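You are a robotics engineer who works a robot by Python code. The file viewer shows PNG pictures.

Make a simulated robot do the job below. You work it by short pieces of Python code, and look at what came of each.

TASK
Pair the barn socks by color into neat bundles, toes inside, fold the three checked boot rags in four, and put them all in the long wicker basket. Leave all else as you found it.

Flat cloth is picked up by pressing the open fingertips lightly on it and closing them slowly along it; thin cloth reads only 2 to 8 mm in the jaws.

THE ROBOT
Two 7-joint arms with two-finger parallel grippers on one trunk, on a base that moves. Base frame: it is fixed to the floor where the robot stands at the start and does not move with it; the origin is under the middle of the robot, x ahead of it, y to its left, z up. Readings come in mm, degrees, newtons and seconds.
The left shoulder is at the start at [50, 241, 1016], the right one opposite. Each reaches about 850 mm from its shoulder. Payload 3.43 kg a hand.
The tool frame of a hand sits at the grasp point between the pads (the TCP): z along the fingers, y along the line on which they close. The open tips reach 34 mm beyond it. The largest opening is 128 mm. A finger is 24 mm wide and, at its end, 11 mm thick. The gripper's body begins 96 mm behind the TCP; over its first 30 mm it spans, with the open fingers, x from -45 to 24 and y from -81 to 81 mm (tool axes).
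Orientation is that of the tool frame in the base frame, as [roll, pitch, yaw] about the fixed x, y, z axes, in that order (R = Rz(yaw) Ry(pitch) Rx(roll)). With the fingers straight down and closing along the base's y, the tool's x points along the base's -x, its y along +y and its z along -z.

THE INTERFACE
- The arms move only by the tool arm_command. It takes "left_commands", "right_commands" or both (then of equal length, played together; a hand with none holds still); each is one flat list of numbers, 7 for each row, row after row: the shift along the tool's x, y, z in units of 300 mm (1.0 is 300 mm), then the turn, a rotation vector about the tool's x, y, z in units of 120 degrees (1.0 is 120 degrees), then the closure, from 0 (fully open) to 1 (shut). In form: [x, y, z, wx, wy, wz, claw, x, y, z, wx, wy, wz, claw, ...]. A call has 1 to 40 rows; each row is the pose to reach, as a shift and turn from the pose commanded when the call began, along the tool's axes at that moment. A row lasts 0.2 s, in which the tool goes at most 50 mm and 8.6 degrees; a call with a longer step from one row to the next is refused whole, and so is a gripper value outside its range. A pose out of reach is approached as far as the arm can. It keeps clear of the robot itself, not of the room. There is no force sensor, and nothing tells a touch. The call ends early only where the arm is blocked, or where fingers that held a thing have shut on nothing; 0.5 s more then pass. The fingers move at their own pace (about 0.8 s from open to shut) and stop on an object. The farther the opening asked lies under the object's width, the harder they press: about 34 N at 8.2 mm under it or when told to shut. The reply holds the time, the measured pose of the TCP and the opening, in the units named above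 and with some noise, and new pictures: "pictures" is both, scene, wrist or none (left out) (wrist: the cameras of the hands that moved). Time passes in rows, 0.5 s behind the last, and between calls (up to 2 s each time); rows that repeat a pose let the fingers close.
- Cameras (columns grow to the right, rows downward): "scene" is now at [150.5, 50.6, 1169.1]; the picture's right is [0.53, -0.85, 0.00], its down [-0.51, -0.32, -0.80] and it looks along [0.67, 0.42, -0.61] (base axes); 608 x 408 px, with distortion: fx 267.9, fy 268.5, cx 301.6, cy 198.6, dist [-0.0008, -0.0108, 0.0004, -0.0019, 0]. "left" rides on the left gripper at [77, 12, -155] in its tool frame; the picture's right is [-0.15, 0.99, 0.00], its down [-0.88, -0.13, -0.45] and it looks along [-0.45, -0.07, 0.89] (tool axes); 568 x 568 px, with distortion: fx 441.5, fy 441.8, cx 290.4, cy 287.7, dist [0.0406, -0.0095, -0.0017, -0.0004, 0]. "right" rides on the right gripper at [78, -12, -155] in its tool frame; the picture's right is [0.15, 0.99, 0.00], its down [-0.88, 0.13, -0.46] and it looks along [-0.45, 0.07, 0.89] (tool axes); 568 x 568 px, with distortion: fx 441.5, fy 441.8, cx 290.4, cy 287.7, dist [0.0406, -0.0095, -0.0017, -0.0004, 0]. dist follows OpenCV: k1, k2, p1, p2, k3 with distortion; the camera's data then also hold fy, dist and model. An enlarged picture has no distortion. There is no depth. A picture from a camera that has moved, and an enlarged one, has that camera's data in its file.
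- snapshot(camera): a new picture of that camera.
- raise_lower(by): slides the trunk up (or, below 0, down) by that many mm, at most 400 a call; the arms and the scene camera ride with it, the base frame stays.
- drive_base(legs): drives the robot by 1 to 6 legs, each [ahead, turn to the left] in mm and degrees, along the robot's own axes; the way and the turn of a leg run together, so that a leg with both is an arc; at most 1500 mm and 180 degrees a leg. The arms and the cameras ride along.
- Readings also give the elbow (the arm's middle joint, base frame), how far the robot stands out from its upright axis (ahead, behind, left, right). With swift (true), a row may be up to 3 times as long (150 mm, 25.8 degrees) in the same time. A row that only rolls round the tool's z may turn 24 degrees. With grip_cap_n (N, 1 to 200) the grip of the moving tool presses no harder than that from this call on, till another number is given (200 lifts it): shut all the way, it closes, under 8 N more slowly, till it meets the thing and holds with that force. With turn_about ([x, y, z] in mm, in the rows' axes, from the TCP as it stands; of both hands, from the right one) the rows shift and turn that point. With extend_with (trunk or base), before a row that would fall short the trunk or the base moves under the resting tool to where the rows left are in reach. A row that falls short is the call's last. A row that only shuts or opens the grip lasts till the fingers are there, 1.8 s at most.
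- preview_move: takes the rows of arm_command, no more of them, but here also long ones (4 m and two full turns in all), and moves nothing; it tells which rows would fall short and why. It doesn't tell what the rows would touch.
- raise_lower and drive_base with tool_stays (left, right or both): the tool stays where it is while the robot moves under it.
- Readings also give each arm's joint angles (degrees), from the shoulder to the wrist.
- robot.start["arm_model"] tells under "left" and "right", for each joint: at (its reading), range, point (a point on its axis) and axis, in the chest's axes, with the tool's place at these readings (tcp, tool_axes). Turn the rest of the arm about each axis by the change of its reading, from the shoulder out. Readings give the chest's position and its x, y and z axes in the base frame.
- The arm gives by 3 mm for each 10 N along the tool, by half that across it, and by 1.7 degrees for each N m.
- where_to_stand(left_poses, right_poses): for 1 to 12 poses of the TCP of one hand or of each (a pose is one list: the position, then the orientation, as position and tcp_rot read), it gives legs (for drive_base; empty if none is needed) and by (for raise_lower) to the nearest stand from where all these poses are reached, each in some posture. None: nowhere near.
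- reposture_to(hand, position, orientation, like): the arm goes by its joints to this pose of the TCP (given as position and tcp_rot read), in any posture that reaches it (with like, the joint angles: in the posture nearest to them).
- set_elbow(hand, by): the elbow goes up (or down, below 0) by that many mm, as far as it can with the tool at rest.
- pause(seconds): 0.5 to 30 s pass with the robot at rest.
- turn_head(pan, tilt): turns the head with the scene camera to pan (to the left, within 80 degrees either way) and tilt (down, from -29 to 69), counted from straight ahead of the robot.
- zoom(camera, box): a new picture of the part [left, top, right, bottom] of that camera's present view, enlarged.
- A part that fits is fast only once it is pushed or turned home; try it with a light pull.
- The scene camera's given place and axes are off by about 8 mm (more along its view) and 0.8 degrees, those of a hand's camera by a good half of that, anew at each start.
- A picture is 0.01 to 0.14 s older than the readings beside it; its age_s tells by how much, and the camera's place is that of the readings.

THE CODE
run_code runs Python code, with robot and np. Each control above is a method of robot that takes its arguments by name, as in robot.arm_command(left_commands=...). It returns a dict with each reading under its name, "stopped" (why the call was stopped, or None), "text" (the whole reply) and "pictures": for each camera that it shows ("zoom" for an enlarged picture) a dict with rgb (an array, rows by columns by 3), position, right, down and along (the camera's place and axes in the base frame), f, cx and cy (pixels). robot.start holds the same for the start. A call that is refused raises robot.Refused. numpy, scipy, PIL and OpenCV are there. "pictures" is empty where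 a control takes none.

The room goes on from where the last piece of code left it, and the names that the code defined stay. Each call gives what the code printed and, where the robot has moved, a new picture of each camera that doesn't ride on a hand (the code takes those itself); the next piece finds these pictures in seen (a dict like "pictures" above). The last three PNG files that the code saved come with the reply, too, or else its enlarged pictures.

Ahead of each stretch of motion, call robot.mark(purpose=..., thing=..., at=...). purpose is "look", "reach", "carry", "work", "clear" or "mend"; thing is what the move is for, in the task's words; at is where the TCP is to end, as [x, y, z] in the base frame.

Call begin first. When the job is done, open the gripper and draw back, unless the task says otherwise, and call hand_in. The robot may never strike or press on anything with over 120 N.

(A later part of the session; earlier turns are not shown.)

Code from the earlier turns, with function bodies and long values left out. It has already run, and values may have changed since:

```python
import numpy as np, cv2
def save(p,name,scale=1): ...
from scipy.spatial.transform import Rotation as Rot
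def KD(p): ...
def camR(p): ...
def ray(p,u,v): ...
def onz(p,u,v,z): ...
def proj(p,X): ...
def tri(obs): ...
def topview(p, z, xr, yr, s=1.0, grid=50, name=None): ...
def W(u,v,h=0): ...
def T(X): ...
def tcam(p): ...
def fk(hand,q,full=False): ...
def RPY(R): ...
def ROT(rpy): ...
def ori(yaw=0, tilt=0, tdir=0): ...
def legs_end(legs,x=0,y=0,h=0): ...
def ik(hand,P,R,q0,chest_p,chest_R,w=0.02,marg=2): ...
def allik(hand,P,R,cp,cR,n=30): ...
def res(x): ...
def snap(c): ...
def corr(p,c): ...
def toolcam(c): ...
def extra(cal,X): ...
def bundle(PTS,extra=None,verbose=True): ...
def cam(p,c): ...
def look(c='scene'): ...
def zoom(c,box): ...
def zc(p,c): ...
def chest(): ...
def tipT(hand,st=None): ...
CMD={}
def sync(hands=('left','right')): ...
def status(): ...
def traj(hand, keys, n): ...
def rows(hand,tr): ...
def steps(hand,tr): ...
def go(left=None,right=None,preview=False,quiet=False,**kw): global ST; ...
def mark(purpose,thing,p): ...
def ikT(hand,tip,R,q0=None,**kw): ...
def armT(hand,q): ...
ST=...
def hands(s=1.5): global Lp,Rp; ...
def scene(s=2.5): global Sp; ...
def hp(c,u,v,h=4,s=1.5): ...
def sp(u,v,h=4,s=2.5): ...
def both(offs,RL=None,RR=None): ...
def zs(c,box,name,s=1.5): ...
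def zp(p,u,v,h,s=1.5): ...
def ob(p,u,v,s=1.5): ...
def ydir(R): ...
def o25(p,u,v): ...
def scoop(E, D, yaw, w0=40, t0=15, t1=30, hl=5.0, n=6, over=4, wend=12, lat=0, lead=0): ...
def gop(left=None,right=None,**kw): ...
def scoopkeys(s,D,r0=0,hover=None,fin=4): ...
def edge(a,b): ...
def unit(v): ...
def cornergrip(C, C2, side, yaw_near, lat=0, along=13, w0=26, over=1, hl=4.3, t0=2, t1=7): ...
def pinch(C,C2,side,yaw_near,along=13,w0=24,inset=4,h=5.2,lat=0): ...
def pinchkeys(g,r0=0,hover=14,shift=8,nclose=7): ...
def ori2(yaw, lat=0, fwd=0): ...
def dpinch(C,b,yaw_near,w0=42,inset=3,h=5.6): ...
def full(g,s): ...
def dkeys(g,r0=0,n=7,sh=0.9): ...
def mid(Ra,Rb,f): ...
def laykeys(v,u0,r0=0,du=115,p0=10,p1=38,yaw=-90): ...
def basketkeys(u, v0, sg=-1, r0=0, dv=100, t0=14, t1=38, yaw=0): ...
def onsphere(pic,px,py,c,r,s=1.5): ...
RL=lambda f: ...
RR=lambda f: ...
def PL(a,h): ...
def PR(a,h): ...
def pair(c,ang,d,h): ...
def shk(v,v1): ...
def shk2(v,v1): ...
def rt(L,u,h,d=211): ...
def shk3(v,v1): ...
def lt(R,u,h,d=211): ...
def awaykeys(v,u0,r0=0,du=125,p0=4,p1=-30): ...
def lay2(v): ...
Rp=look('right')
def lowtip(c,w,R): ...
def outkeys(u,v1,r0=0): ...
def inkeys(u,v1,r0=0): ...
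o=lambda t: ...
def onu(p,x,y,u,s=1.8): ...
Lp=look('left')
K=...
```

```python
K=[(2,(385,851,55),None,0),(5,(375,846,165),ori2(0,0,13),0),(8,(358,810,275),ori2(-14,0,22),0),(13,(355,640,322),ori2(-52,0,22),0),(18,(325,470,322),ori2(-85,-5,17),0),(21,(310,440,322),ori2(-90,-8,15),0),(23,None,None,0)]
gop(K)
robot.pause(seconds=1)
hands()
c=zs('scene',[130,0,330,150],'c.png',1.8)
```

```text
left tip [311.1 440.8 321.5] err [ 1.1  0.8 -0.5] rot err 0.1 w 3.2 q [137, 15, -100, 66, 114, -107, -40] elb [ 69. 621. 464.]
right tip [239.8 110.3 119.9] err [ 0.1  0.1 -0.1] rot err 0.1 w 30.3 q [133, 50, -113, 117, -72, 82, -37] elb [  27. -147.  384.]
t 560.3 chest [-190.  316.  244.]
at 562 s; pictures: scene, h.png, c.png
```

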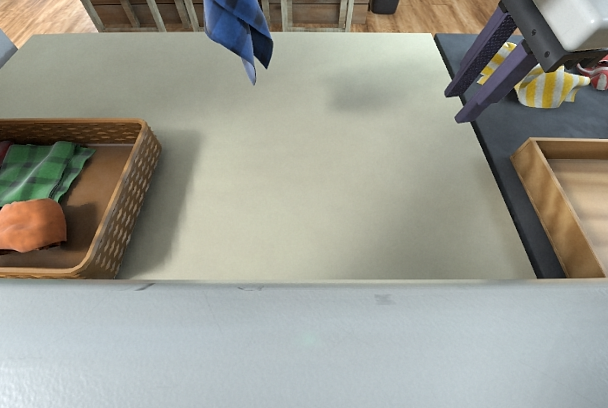

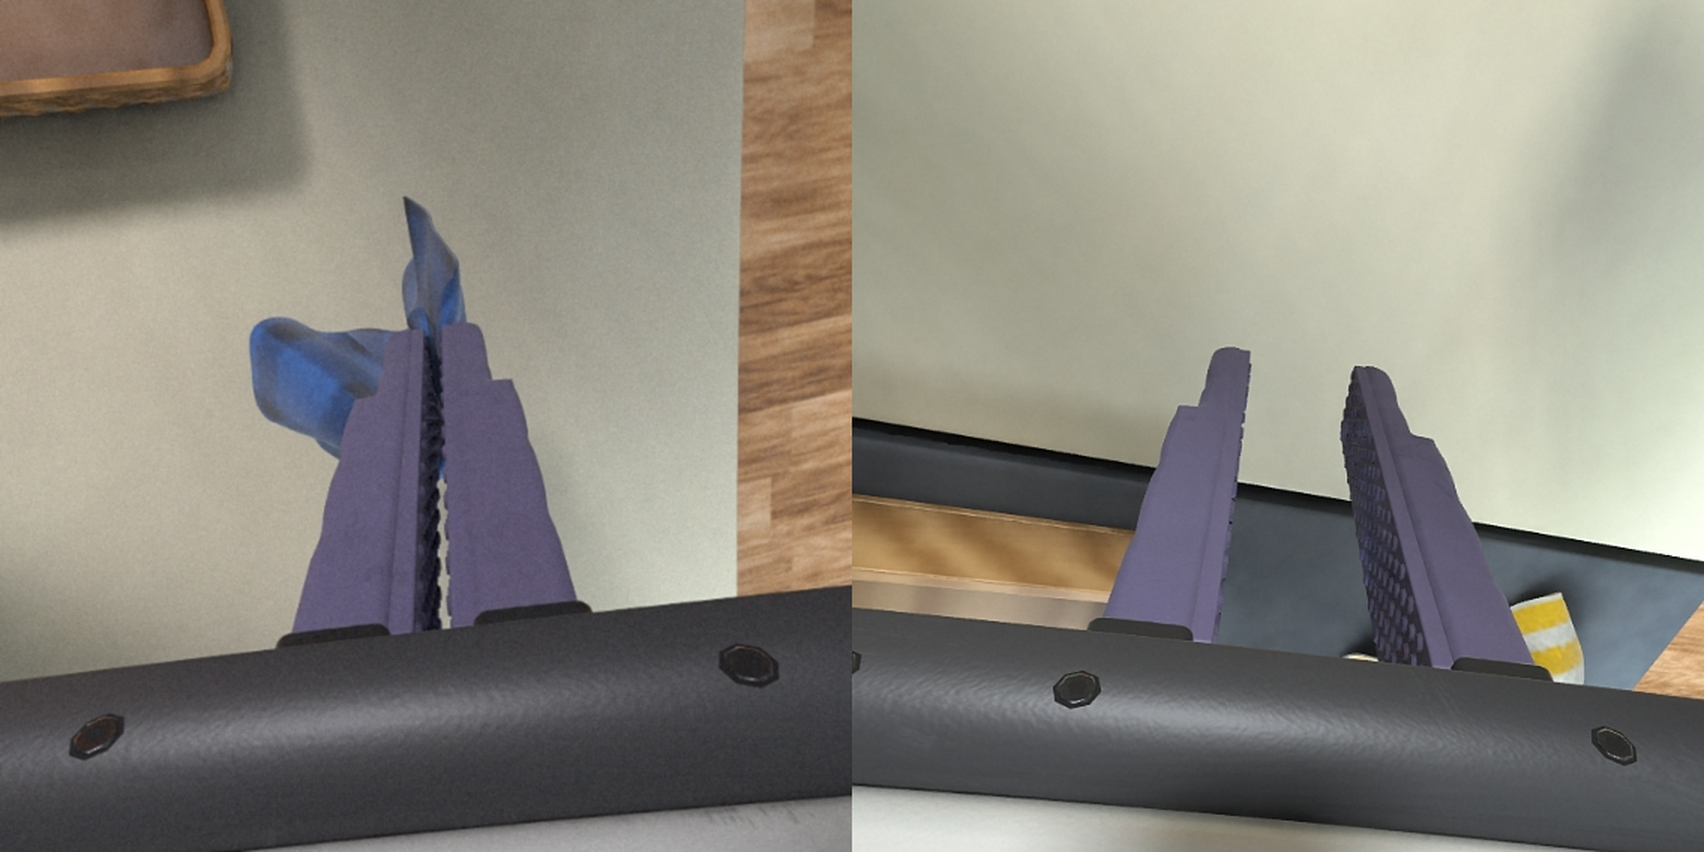

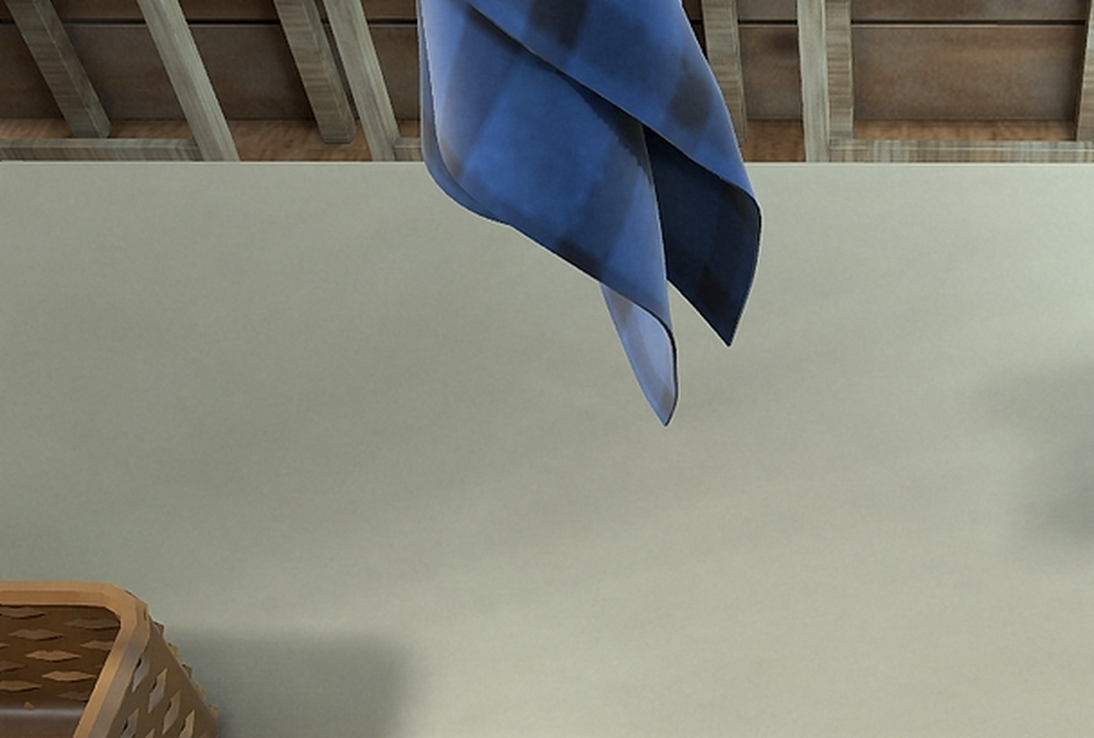

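```python
print(ST['text'][-900:])
p=look('scene'); al=np.array(p['along']); print(np.degrees(np.arctan2(al[1],al[0])),np.degrees(np.arcsin(-al[2])),p['position'])
```

```text
t: 560.3
left_position: [676.2, 461.0, 1128.0]
left_tcp_rot: [164.9, -7.7, 106.2]
left_width: 3.2
left_joint angles: [136.7, 15.0, -99.7, 66.3, 113.5, -107.4, -40.1]
left_elbow: [405.0, 583.0, 1238.0]
right_position: [688.6, 127.9, 927.2]
right_tcp_rot: [168.1, 1.9, 114.2]
right_width: 30.3
right_joint angles: [132.8, 49.6, -113.1, 117.2, -72.0, 82.3, -37.3]
right_elbow: [552.0, -172.0, 1158.0]
left joints allow a turn about the tool's z of: [130.0, -230.0]
trunk travel left (down, up): [-189.0, 212.0]
robot x, y, heading: [230.5, 222.3, 14.5]
stands out: [530.0, 280.0, 370.0, 530.0]
chest position: [228.6, 224.3, 1018.0]
chest axes: [[0.9678, 0.2518, 0.0], [-0.2518, 0.9678, -0.0001], [0.0, 0.0001, 1.0]]
head pan, tilt: [0.0, 59.9]
0.7228682487771322 59.40118747033008 [-52.92 318.97 366.69]
at 563 s; pictures: none, as the robot has not moved
```

```python
mark('look','blue boot rag',tuple(tipT('left')))
r=robot.turn_head(pan=0,tilt=40); ST=dict(r)
Sp=look('scene'); save(Sp,'s.png',1.5)
c=zs('scene',[150,0,310,200],'c.png',2.4)
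```

```text
at 564 s; pictures: scene, s.png, c.png
```

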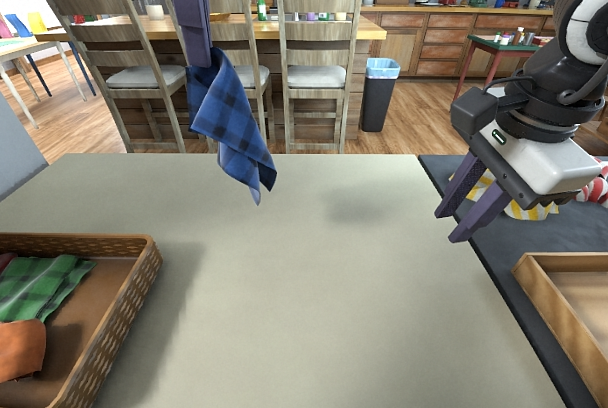

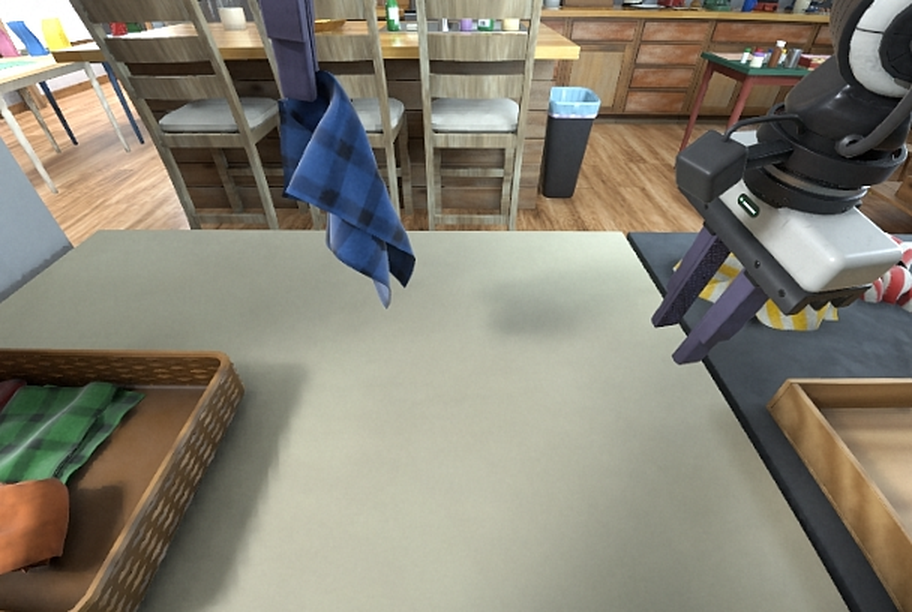

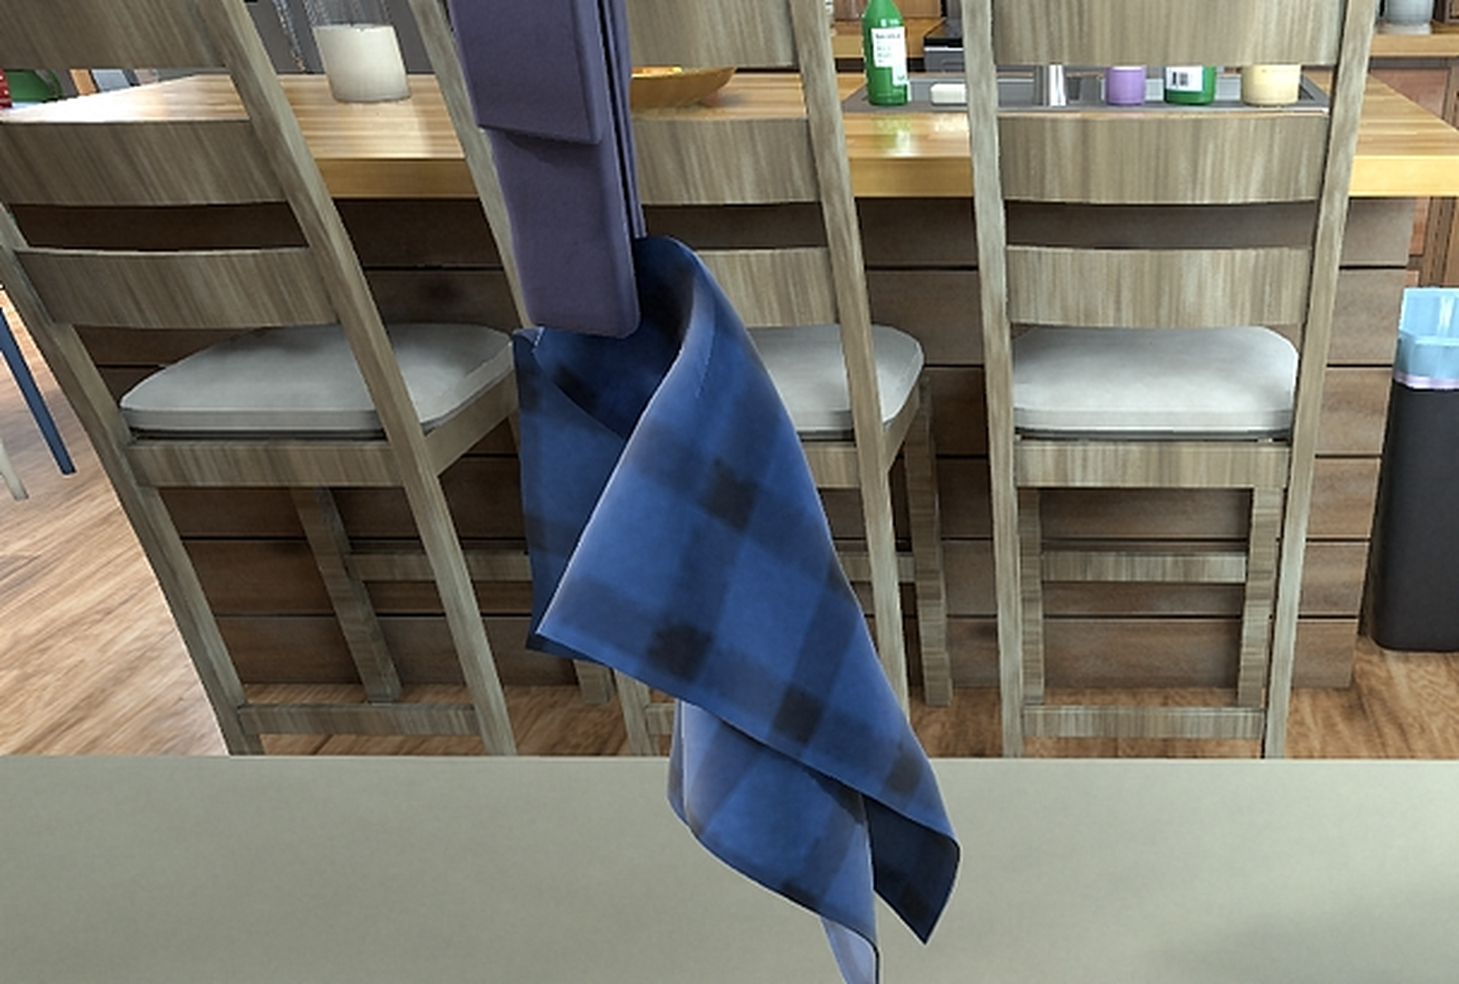

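```python
mark('reach','blue boot rag',(305,335,185))
Lk=[(3,(310,440,315),ori2(-40,-4,15),0),(6,(310,440,308),ori2(20,0,15),0),(9,(310,440,302),ori2(75,0,15),0),(11,(310,440,300),ori2(90,0,15),0),(14,None,None,0)]
Rk=[(6,(275,220,165),ori(-86,26,70),30),(12,(305,335,185),ori(-90,48,90),34),(14,None,None,34)]
try: go(Lk,Rk,preview=True)
except Exception as e: print(e)
```

```text
{'left': (2.9, 20.0), 'right': (23.0, 4.3)}
every row is in reach
at 564 s; pictures: scene
```

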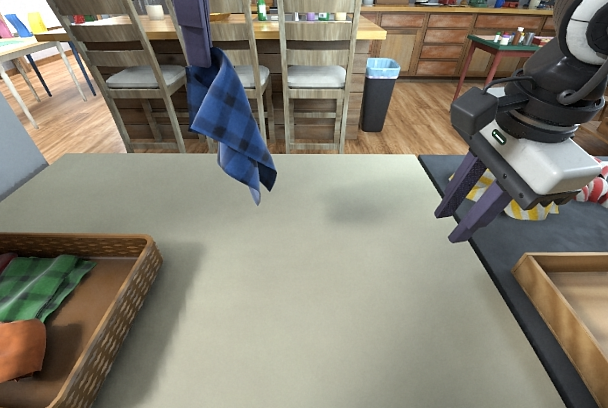

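```python
R0=CMD['left'][1].copy(); rz=lambda d: R0@Rot.from_euler('z',d,degrees=True).as_matrix()
Lk=[(1,None,rz(-10),0),(5,None,rz(-90),0),(9,None,rz(-170),0),(10,None,rz(-180),0),(11,None,None,0),(14,(310,440,302),None,0)]
Rk=[(7,(275,210,165),ori(-86,26,70),30),(14,(305,330,190),ori(-90,48,90),34)]
go(Lk,Rk)
robot.pause(seconds=1)
hands()
c=zs('scene',[150,20,350,220],'c.png',2.2)
```

```text
left tip [311.3 440.6 301.5] err [ 1.3  0.6 -0.5] rot err 0.3 w 3.4 q [148, 12, -121, 70, 130, -94, 135] elb [ 32. 608. 497.]
right tip [305.  330.2 190.3] err [0.  0.2 0.3] rot err 0.2 w 34.3 q [110, 37, -96, 89, -42, 60, -45] elb [107. -93. 331.]
t 567.2 chest [-189.  316.  244.]
at 569 s; pictures: scene, h.png, c.png
```

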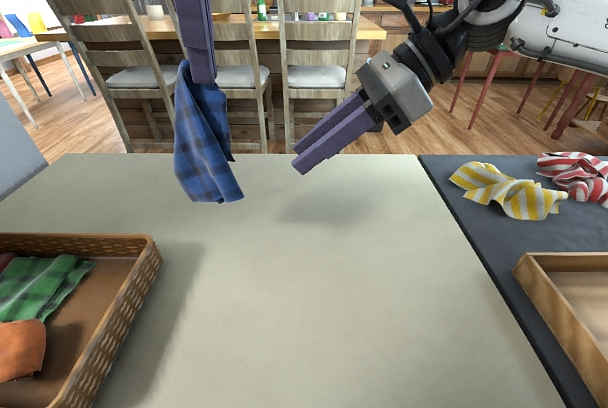

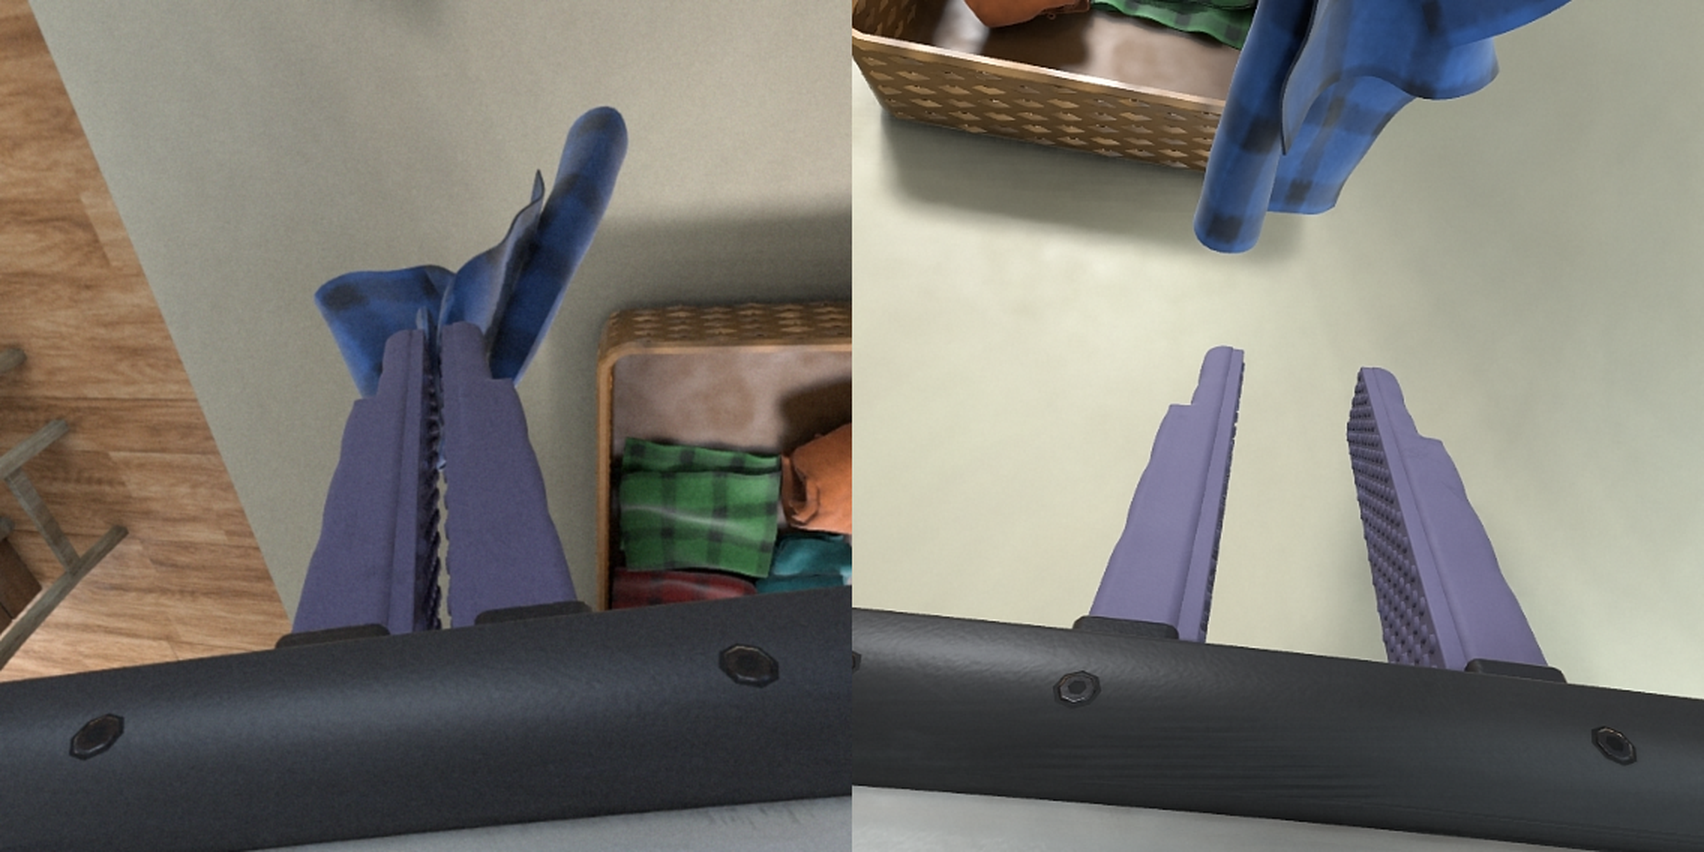

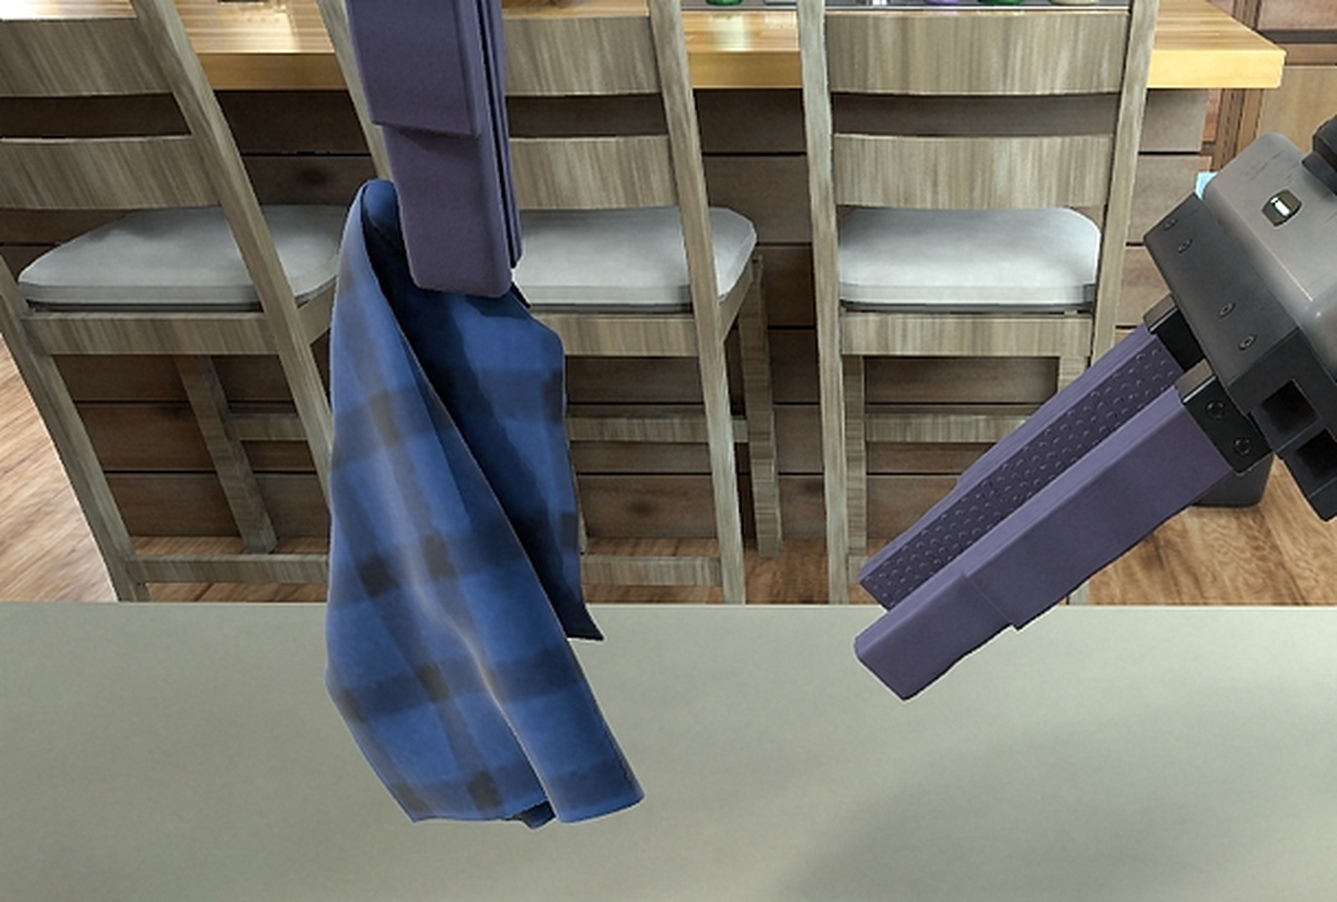

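```python
status()
hands()
c=robot.snapshot(camera='scene')['pictures']['scene']
save(c,'s.png',2)
```

```text
left tip [311.3 440.6 301.5] err [ 1.3  0.6 -0.5] rot err 0.3 w 3.4 q [148, 12, -121, 70, 130, -94, 135] elb [ 32. 608. 497.]
right tip [305.  330.2 190.3] err [0.  0.2 0.3] rot err 0.2 w 34.3 q [110, 37, -96, 89, -42, 60, -45] elb [107. -93. 331.]
t 567.2 chest [-189.  316.  244.]
at 569 s; pictures: h.png, s.png
```

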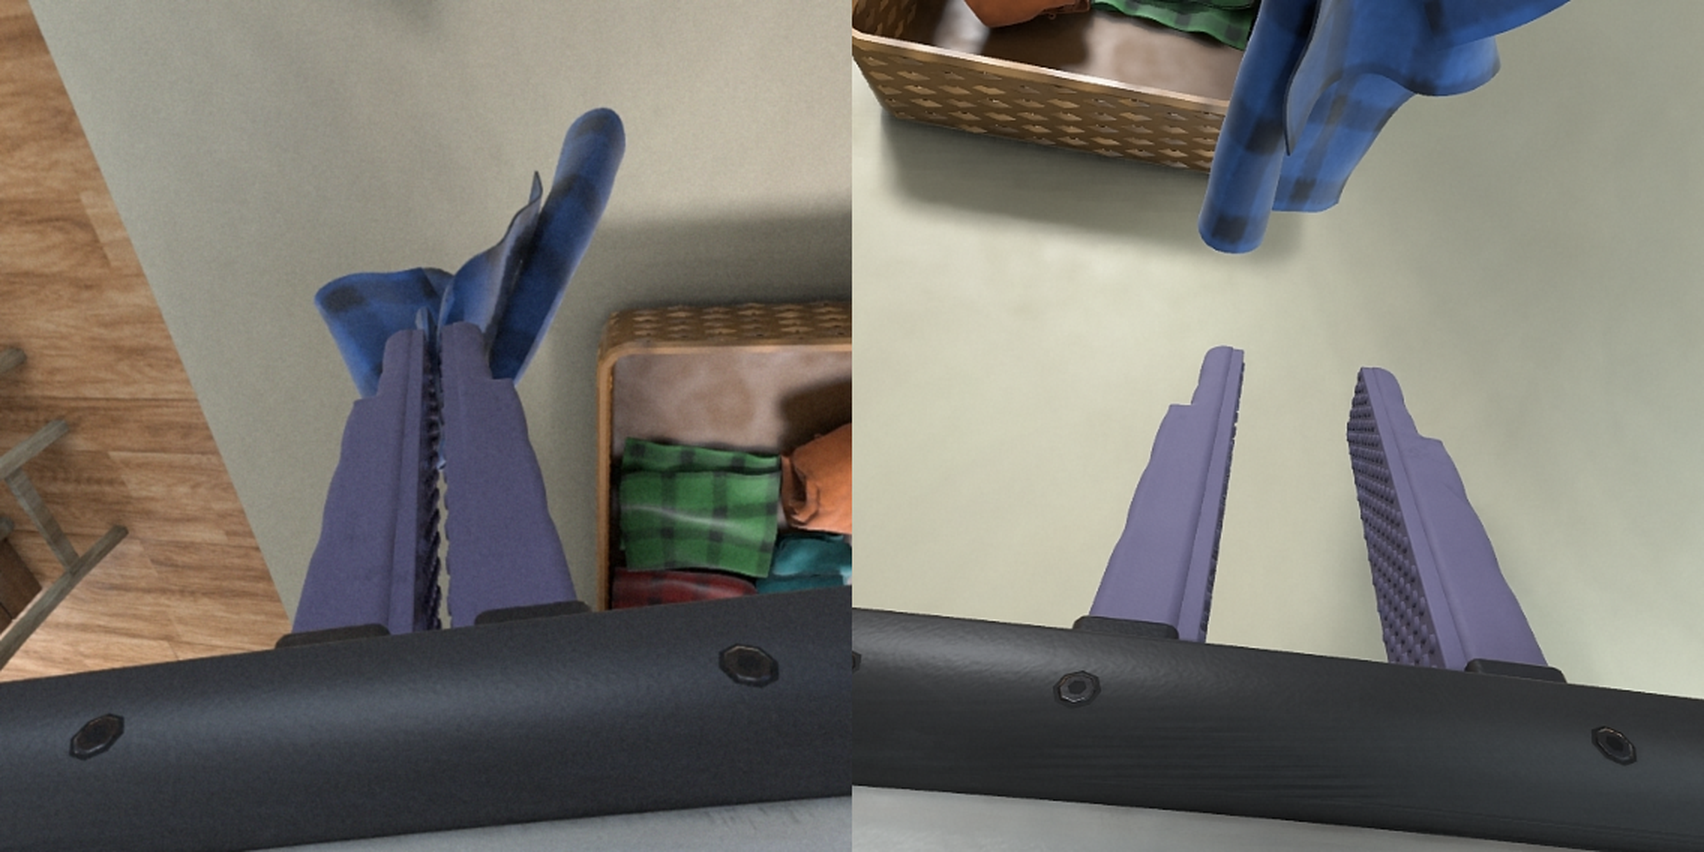

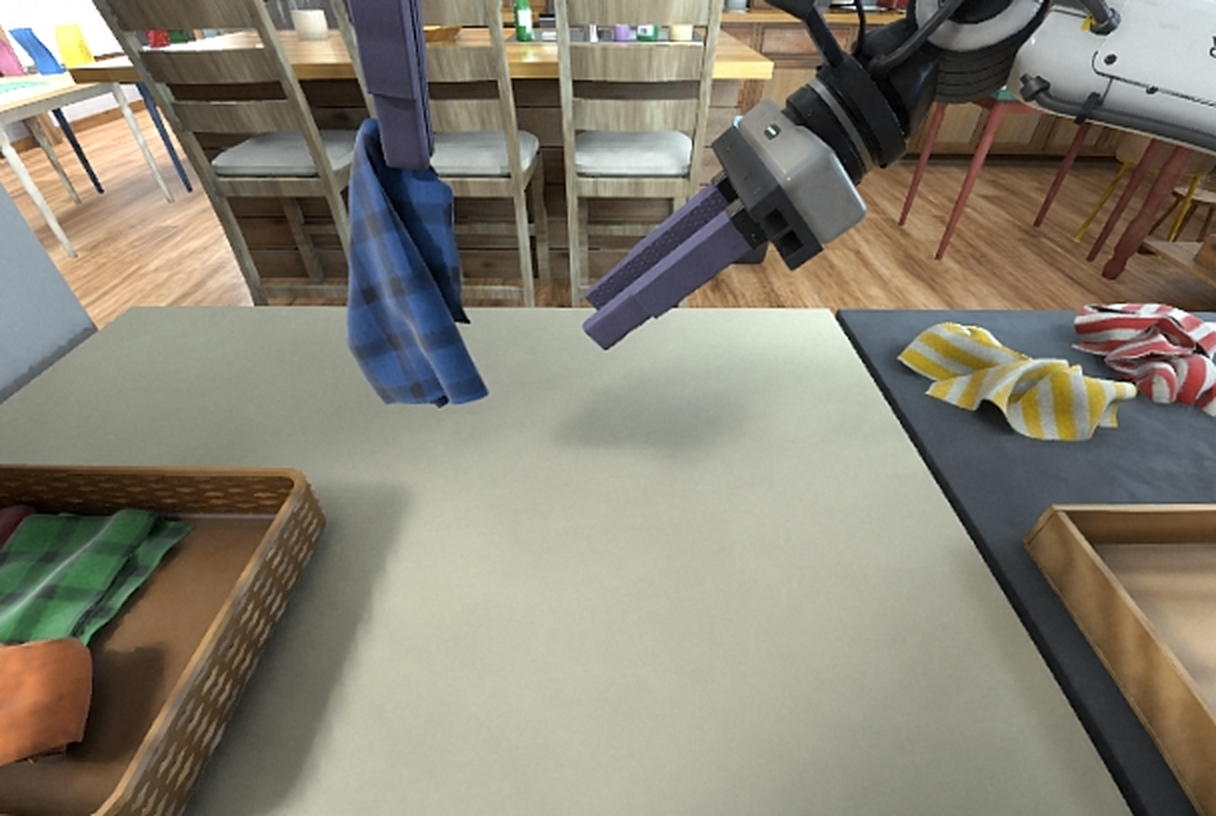

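```python
print(tri([ob(Lp,537,171),ob(Rp,1289-852,154),ob(c,469,322,2)]))
print(tri([ob(Lp,537,171),ob(Rp,1289-852,154)]))
print('lobe end',tri([ob(Lp,605,112),ob(Rp,1230-852,250),ob(c,485,398,2)]))
zl=zs('left',[280,50,450,220],'zl.png',1.5)
zr=zs('right',[200,0,440,240],'zr.png',1.5)
zc=zs('scene',[150,40,270,220],'zc.png',2)
print(zl['rgb'].shape,zr['rgb'].shape,zc['rgb'].shape)
```

```text
(array([268.2,  98.3, 999.2]), [128.2, 323.5, 253.2])
(array([293.7, 418. , 193.6]), [1.4, 1.4])
lobe end (array([ 312.6,  128.3, 1028.8]), [125.4, 285.4, 206.8])
(568, 568, 3) (568, 568, 3) (410, 608, 3)
at 569 s; pictures: zl.png, zr.png, zc.png
```

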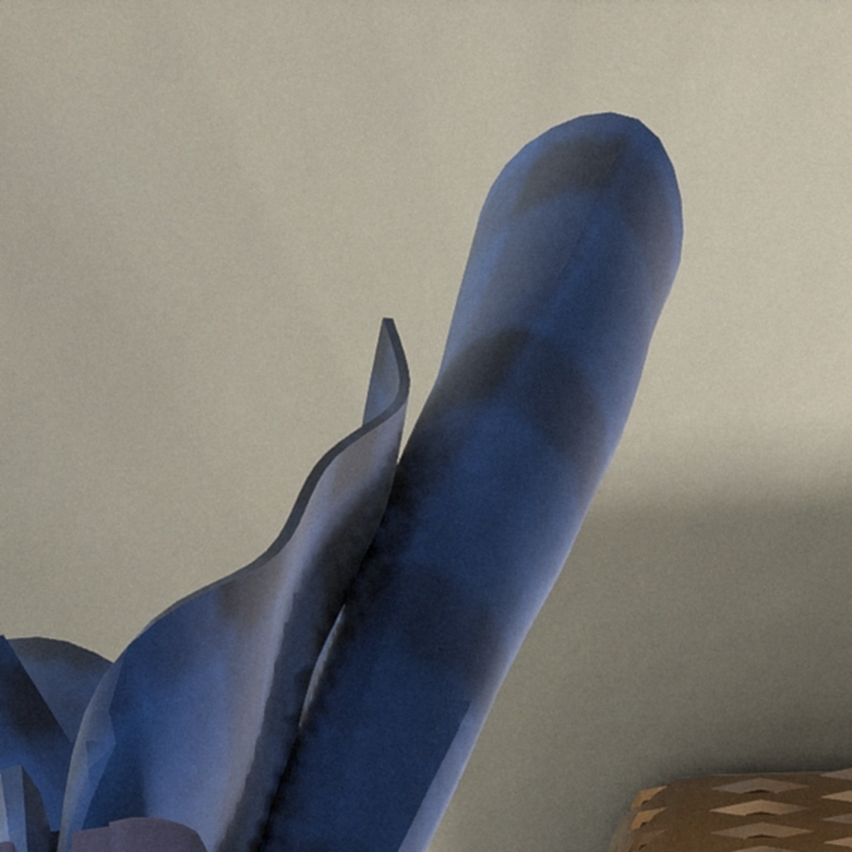

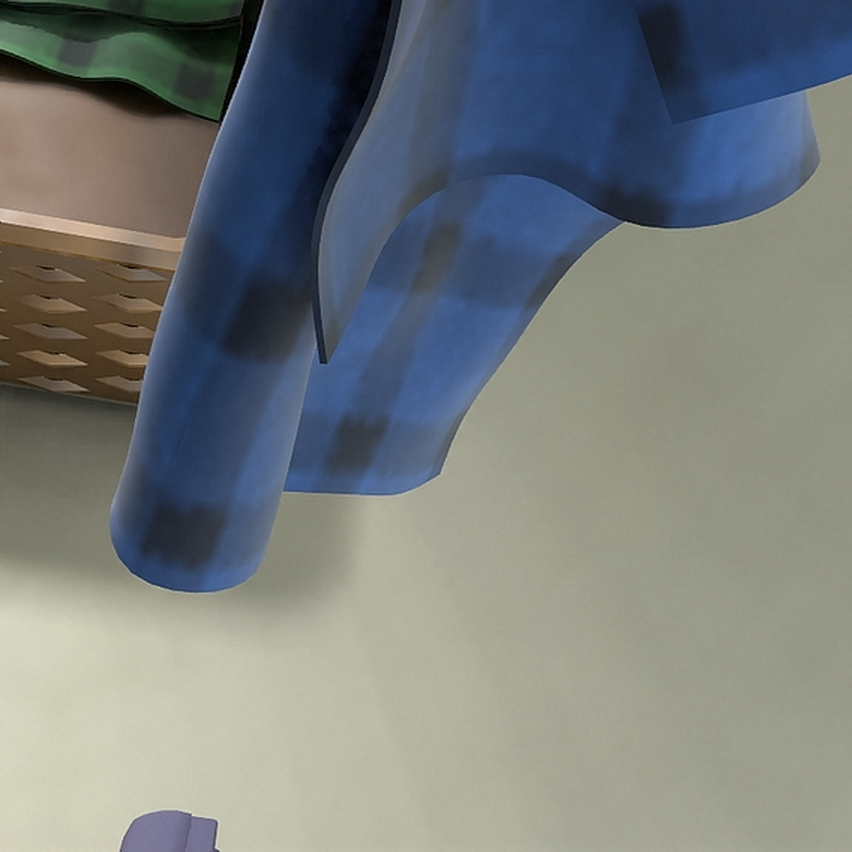

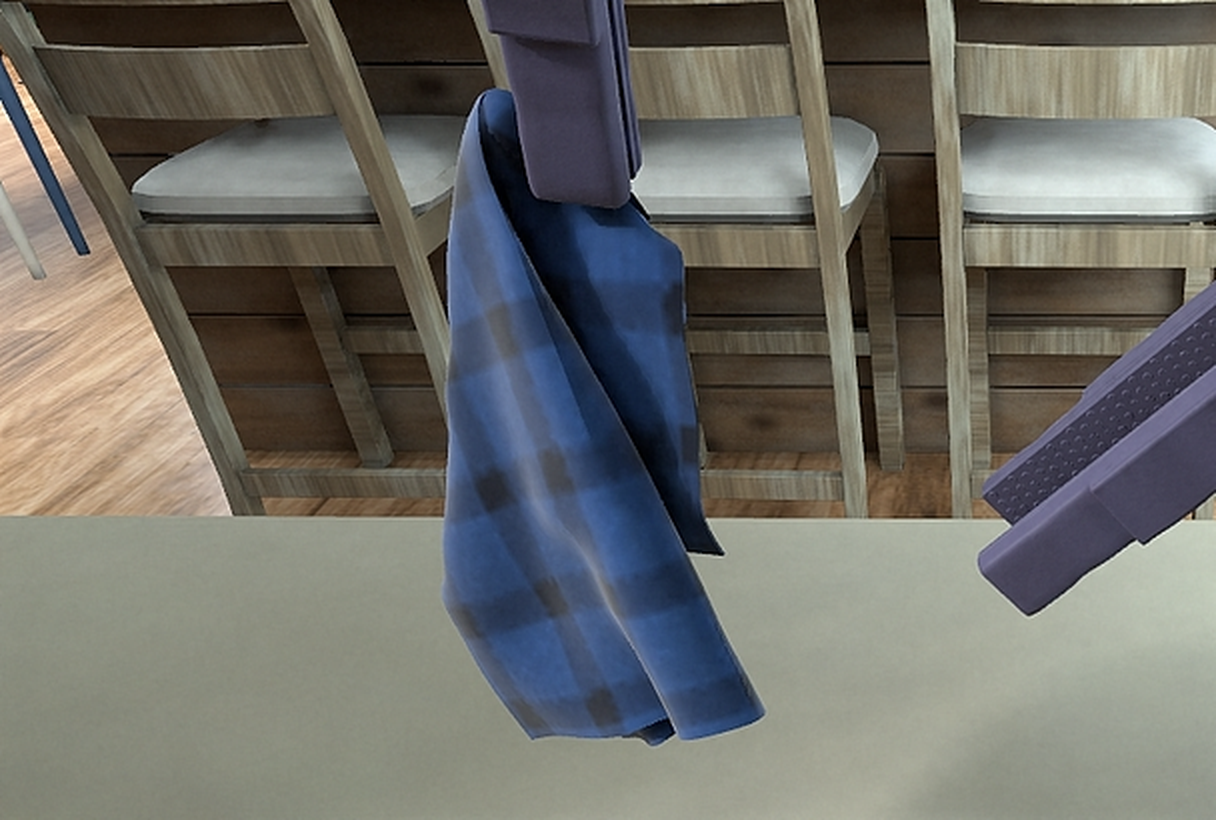

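```python
print('Q',tri([ob(zl,388,319),ob(zr,323,363),ob(zc,723,553,2)]))
print('Q LR',tri([ob(zl,388,319),ob(zr,323,363)]))
print('lobe end',tri([ob(zl,600,116),ob(zr,190,590),ob(zc,763,712,2)]))
# edge points: intersect scene rays with planes, project into the wrist views
```

```text
Q (array([293.8, 417.3, 193.6]), [1.8, 1.6, 0.8])
Q LR (array([293.8, 418.3, 192.7]), [1.6, 1.6])
lobe end (array([274.3, 408.1, 145.6]), [1.1, 1.0, 0.8])
at 569 s; pictures: none, as the robot has not moved
```

```python
def pr(p,X,s=1.5): return ((proj(p,X)+.5)*s-.5).round(0)
for px in [(723,553),(706,515),(700,470),(688,330),(682,252)]:
    print(px)
    for u in (286,292,298,304,310):
        X=onu(zc,*px,u,2); print('   ',X,pr(zl,X)[0],pr(zr,X)[0])
print('lobe silhouette')
for px in [(688,550),(640,460),(590,360)]:
    print(px)
    for u in (272,278,284,290):
        X=onu(zc,*px,u,2); print('   ',X,pr(zl,X)[0],pr(zr,X)[0])
```

```text
(723, 553)
    [286.  414.2 198.3] [464. 285.] [282. 347.]
    [292.  416.  194.7] [414. 298.] [322. 362.]
    [298.  417.8 191. ] [367. 309.] [360. 378.]
    [304.  419.5 187.3] [321. 320.] [397. 393.]
    [310.  421.3 183.6] [277. 330.] [433. 407.]
(706, 515)
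    [286.  417.1 211.4] [455. 347.] [292. 258.]
    [292.  418.9 208. ] [403. 359.] [334. 275.]
    [298.  420.8 204.5] [354. 371.] [375. 292.]
    [304.  422.6 201.1] [307. 382.] [414. 307.]
    [310.  424.5 197.7] [261. 393.] [451. 322.]
(700, 470)
    [286.  416.3 226.2] [441. 381.] [302. 170.]
    [292.  418.1 223.1] [387. 394.] [347. 188.]
    [298.  420.  219.9] [335. 407.] [391. 206.]
    [304.  421.8 216.8] [286. 418.] [432. 222.]
    [310.  423.6 213.6] [238. 429.] [472. 239.]
(688, 330)
    [286.  412.4 267.8] [394. 483.] [ 339. -150.]
    [292.  414.2 265.5] [331. 498.] [ 395. -127.]
    [298.  416.  263.1] [270. 513.] [ 449. -105.]
    [304.  417.7 260.7] [212. 526.] [501. -83.]
    [310.  419.5 258.4] [156. 539.] [551. -63.]
(682, 252)
    [286.  410.6 288.4] [364. 550.] [ 364. -377.]
    [292.  412.3 286.4] [295. 565.] [ 429. -350.]
    [298.  414.1 284.4] [228. 581.] [ 490. -324.]
    [304.  415.8 282.5] [165. 596.] [ 550. -300.]
    [310.  417.5 280.5] [104. 609.] [ 607. -276.]
lobe silhouette
(688, 550)
    [272.  420.1 207.8] [589. 355.] [192. 246.]
    [278.  422.1 204.1] [535. 367.] [235. 263.]
    [284.  424.1 200.5] [484. 380.] [277. 280.]
    [290.  426.1 196.8] [434. 392.] [317. 296.]
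(640, 460)
    [272.  428.1 236.6] [577. 522.] [208.   9.]
    [278.  430.3 233.6] [519. 536.] [257.  27.]
    [284.  432.4 230.5] [463. 548.] [304.  47.]
    [290.  434.6 227.4] [410. 561.] [348.  65.]
(590, 360)
    [272.  435.4 265.2] [563. 710.] [ 228. -290.]
    [278.  437.7 262.7] [500. 724.] [ 284. -267.]
    [284.  440.  260.2] [439. 737.] [ 337. -245.]
    [290.  442.3 257.6] [382. 749.] [ 388. -224.]
at 569 s; pictures: none, as the robot has not moved
```

```python
mark('reach','blue boot rag corner',(298,434,203))
gop(None,[(5,(301,404,203),ori(-90,48,90),28)])
hands()
zr=zs('right',[190,110,400,320],'zr.png',1.5)
zl=zs('left',[260,30,470,240],'zl.png',1.5)
```

```text
left tip [311.1 440.5 301.8] err [ 1.1  0.5 -0.2] rot err 0.3 w 3.4 q [148, 12, -121, 70, 130, -94, 135] elb [ 32. 608. 497.]
right tip [300.4 403.8 203.4] err [-0.6 -0.2  0.4] rot err 0.3 w 28.3 q [112, 26, -97, 84, -42, 55, -40] elb [129. -41. 351.]
t 570.7 chest [-190.  316.  244.]
Traceback (most recent call last):
  File "code269", line 4, in <module>
    zr=zs('right',[190,110,400,320],'zr.png',1.5)
  File "code27", line 3, in zs
    p=zoom(c,box); save(p,name,s); return p
  File "code18", line 8, in zoom
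    def zoom(c,box): return cam(robot.zoom(camera=c,box=[int(b) for b in box])['pictures']['zoom'],c) if False else zc(robot.zoom(camera=c,box=[int(b) for b in box])['pictures']['zoom'],c)
                                                                                                                    ~~^^^^^^^^^^^^^^^^^^^^^^^^^^^^^^^^^^^^^^^^^^^^^^^^^^^^^^^^^^^^^^^^^^^^^^
TypeError: 'dict' object is not callable
at 571 s; pictures: scene, h.png
```

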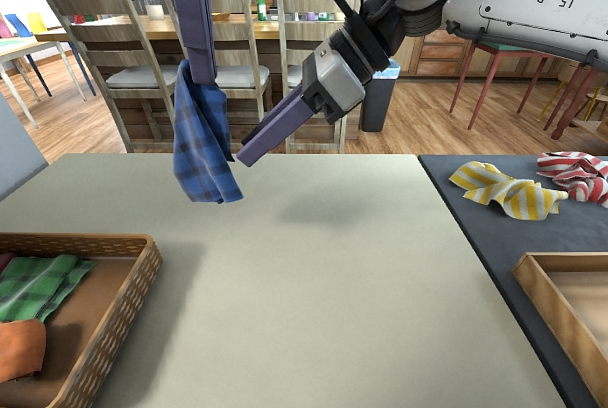

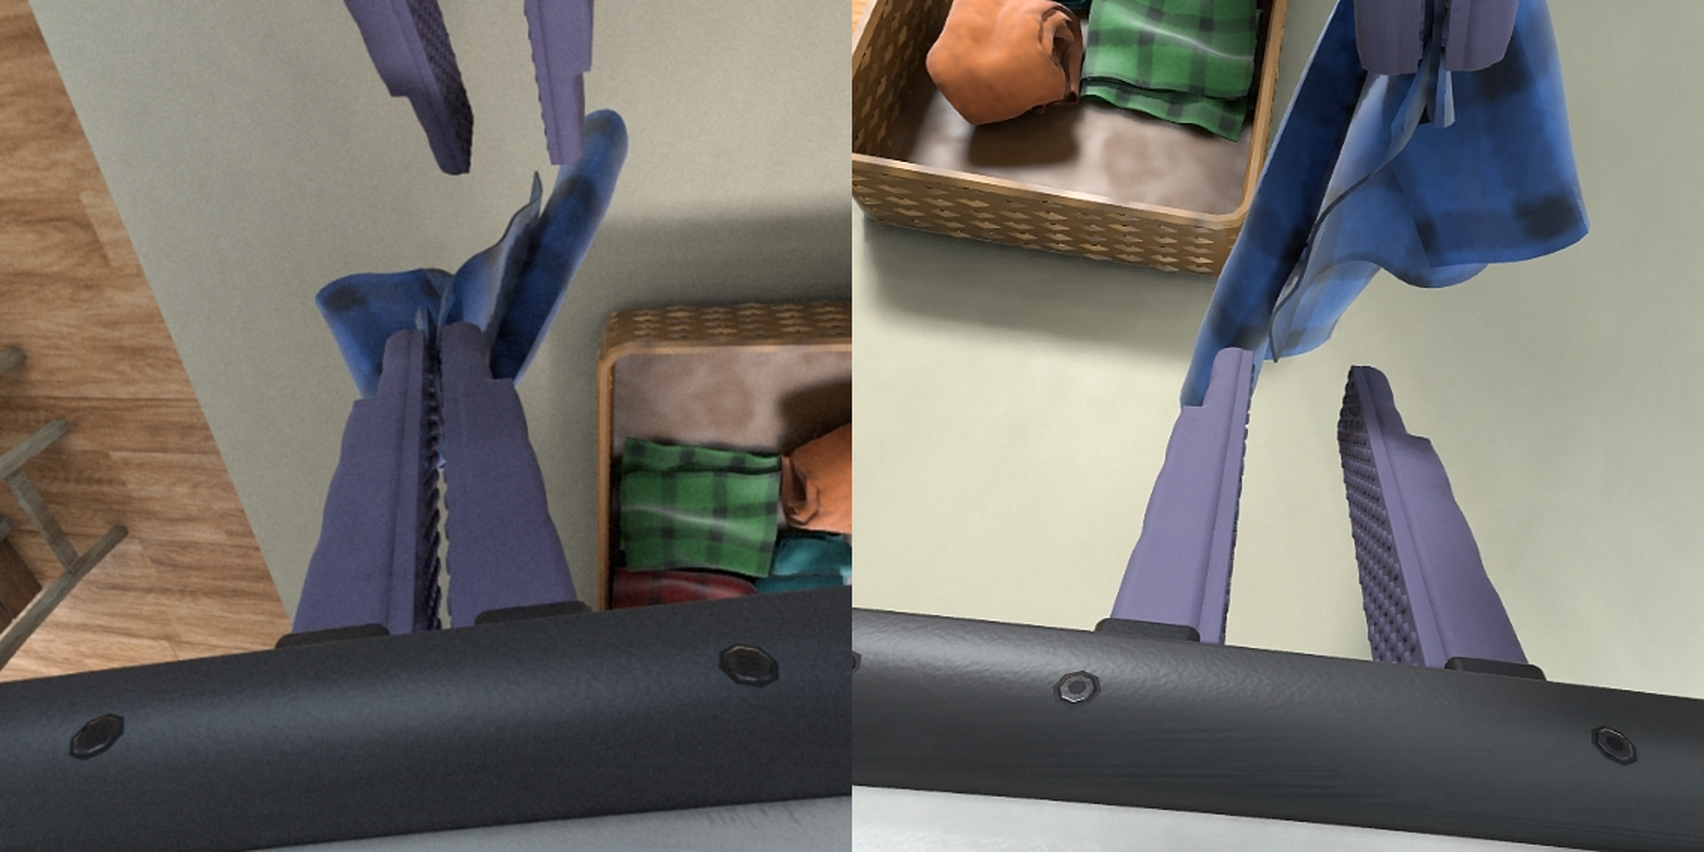

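```python
import linecache,ast
found=[]
for i in range(1,270):
    src=''.join(linecache.getlines('code%d'%i))
    if 'def zc(' in src:
        for n in ast.parse(src).body:
            if isinstance(n,ast.FunctionDef) and n.name=='zc': found.append((i,ast.get_source_segment(src,n)))
for i,s_ in found: print(i); print(s_)
exec(found[-1][1],globals())
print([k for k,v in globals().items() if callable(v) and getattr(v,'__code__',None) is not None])
pzr=zs('right',[190,110,400,320],'zr.png',1.5)
pzl=zs('left',[260,30,470,240],'zl.png',1.5)
```

```text
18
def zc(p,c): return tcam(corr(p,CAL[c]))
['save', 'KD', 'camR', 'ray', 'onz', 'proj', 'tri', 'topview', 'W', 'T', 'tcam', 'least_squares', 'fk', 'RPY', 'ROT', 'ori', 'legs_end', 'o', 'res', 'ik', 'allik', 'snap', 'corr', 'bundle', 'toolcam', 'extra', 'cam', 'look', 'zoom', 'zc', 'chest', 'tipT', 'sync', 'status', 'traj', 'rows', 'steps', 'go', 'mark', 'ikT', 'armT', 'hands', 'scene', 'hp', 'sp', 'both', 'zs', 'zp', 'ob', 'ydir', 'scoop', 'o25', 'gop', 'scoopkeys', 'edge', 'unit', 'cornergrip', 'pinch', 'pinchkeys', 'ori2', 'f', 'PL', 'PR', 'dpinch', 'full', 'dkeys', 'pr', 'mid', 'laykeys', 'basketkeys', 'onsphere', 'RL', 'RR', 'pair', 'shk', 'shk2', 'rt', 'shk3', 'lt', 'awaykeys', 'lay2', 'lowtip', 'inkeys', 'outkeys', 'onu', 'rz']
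at 571 s; pictures: zr.png, zl.png
```

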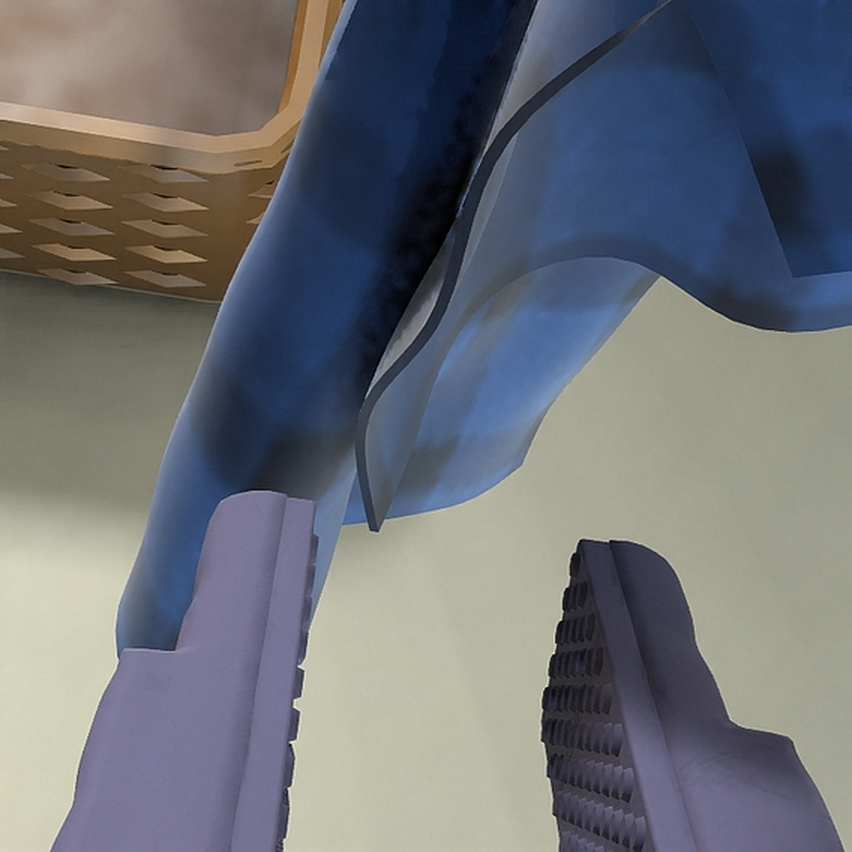

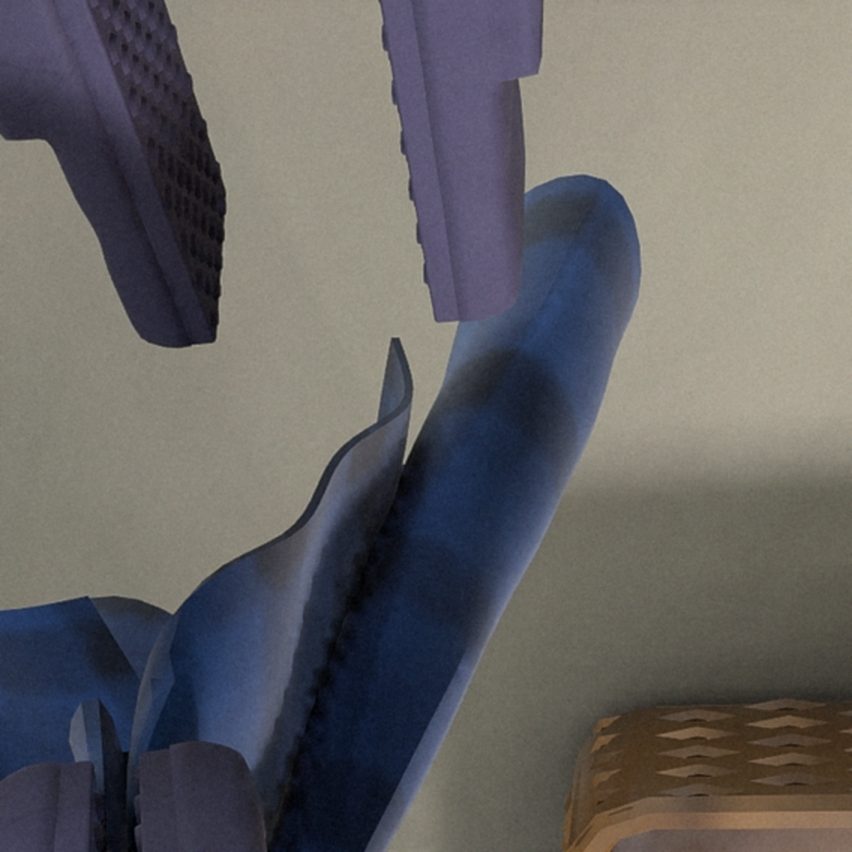

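```python
gop(None,[(1,(302,414,203),None,None),(2,(305,425,203),None,None),(3,(305,434,202),None,24),(5,(300,435,202),None,13)])
hands()
pzr=zs('right',[190,150,400,360],'zr.png',1.5)
pzl=zs('left',[260,60,470,270],'zl.png',1.5)
```

```text
left tip [311.  440.5 301.8] err [ 1.   0.5 -0.2] rot err 0.2 w 3.4 q [148, 12, -121, 70, 130, -94, 135] elb [ 32. 608. 497.]
right tip [299.8 434.8 202. ] err [-0.2 -0.2 -0. ] rot err 0.3 w 13.3 q [112, 21, -97, 82, -43, 54, -37] elb [137. -16. 353.]
t 572.0 chest [-190.  316.  244.]
at 573 s; pictures: scene, h.png, zr.png, zl.png
```

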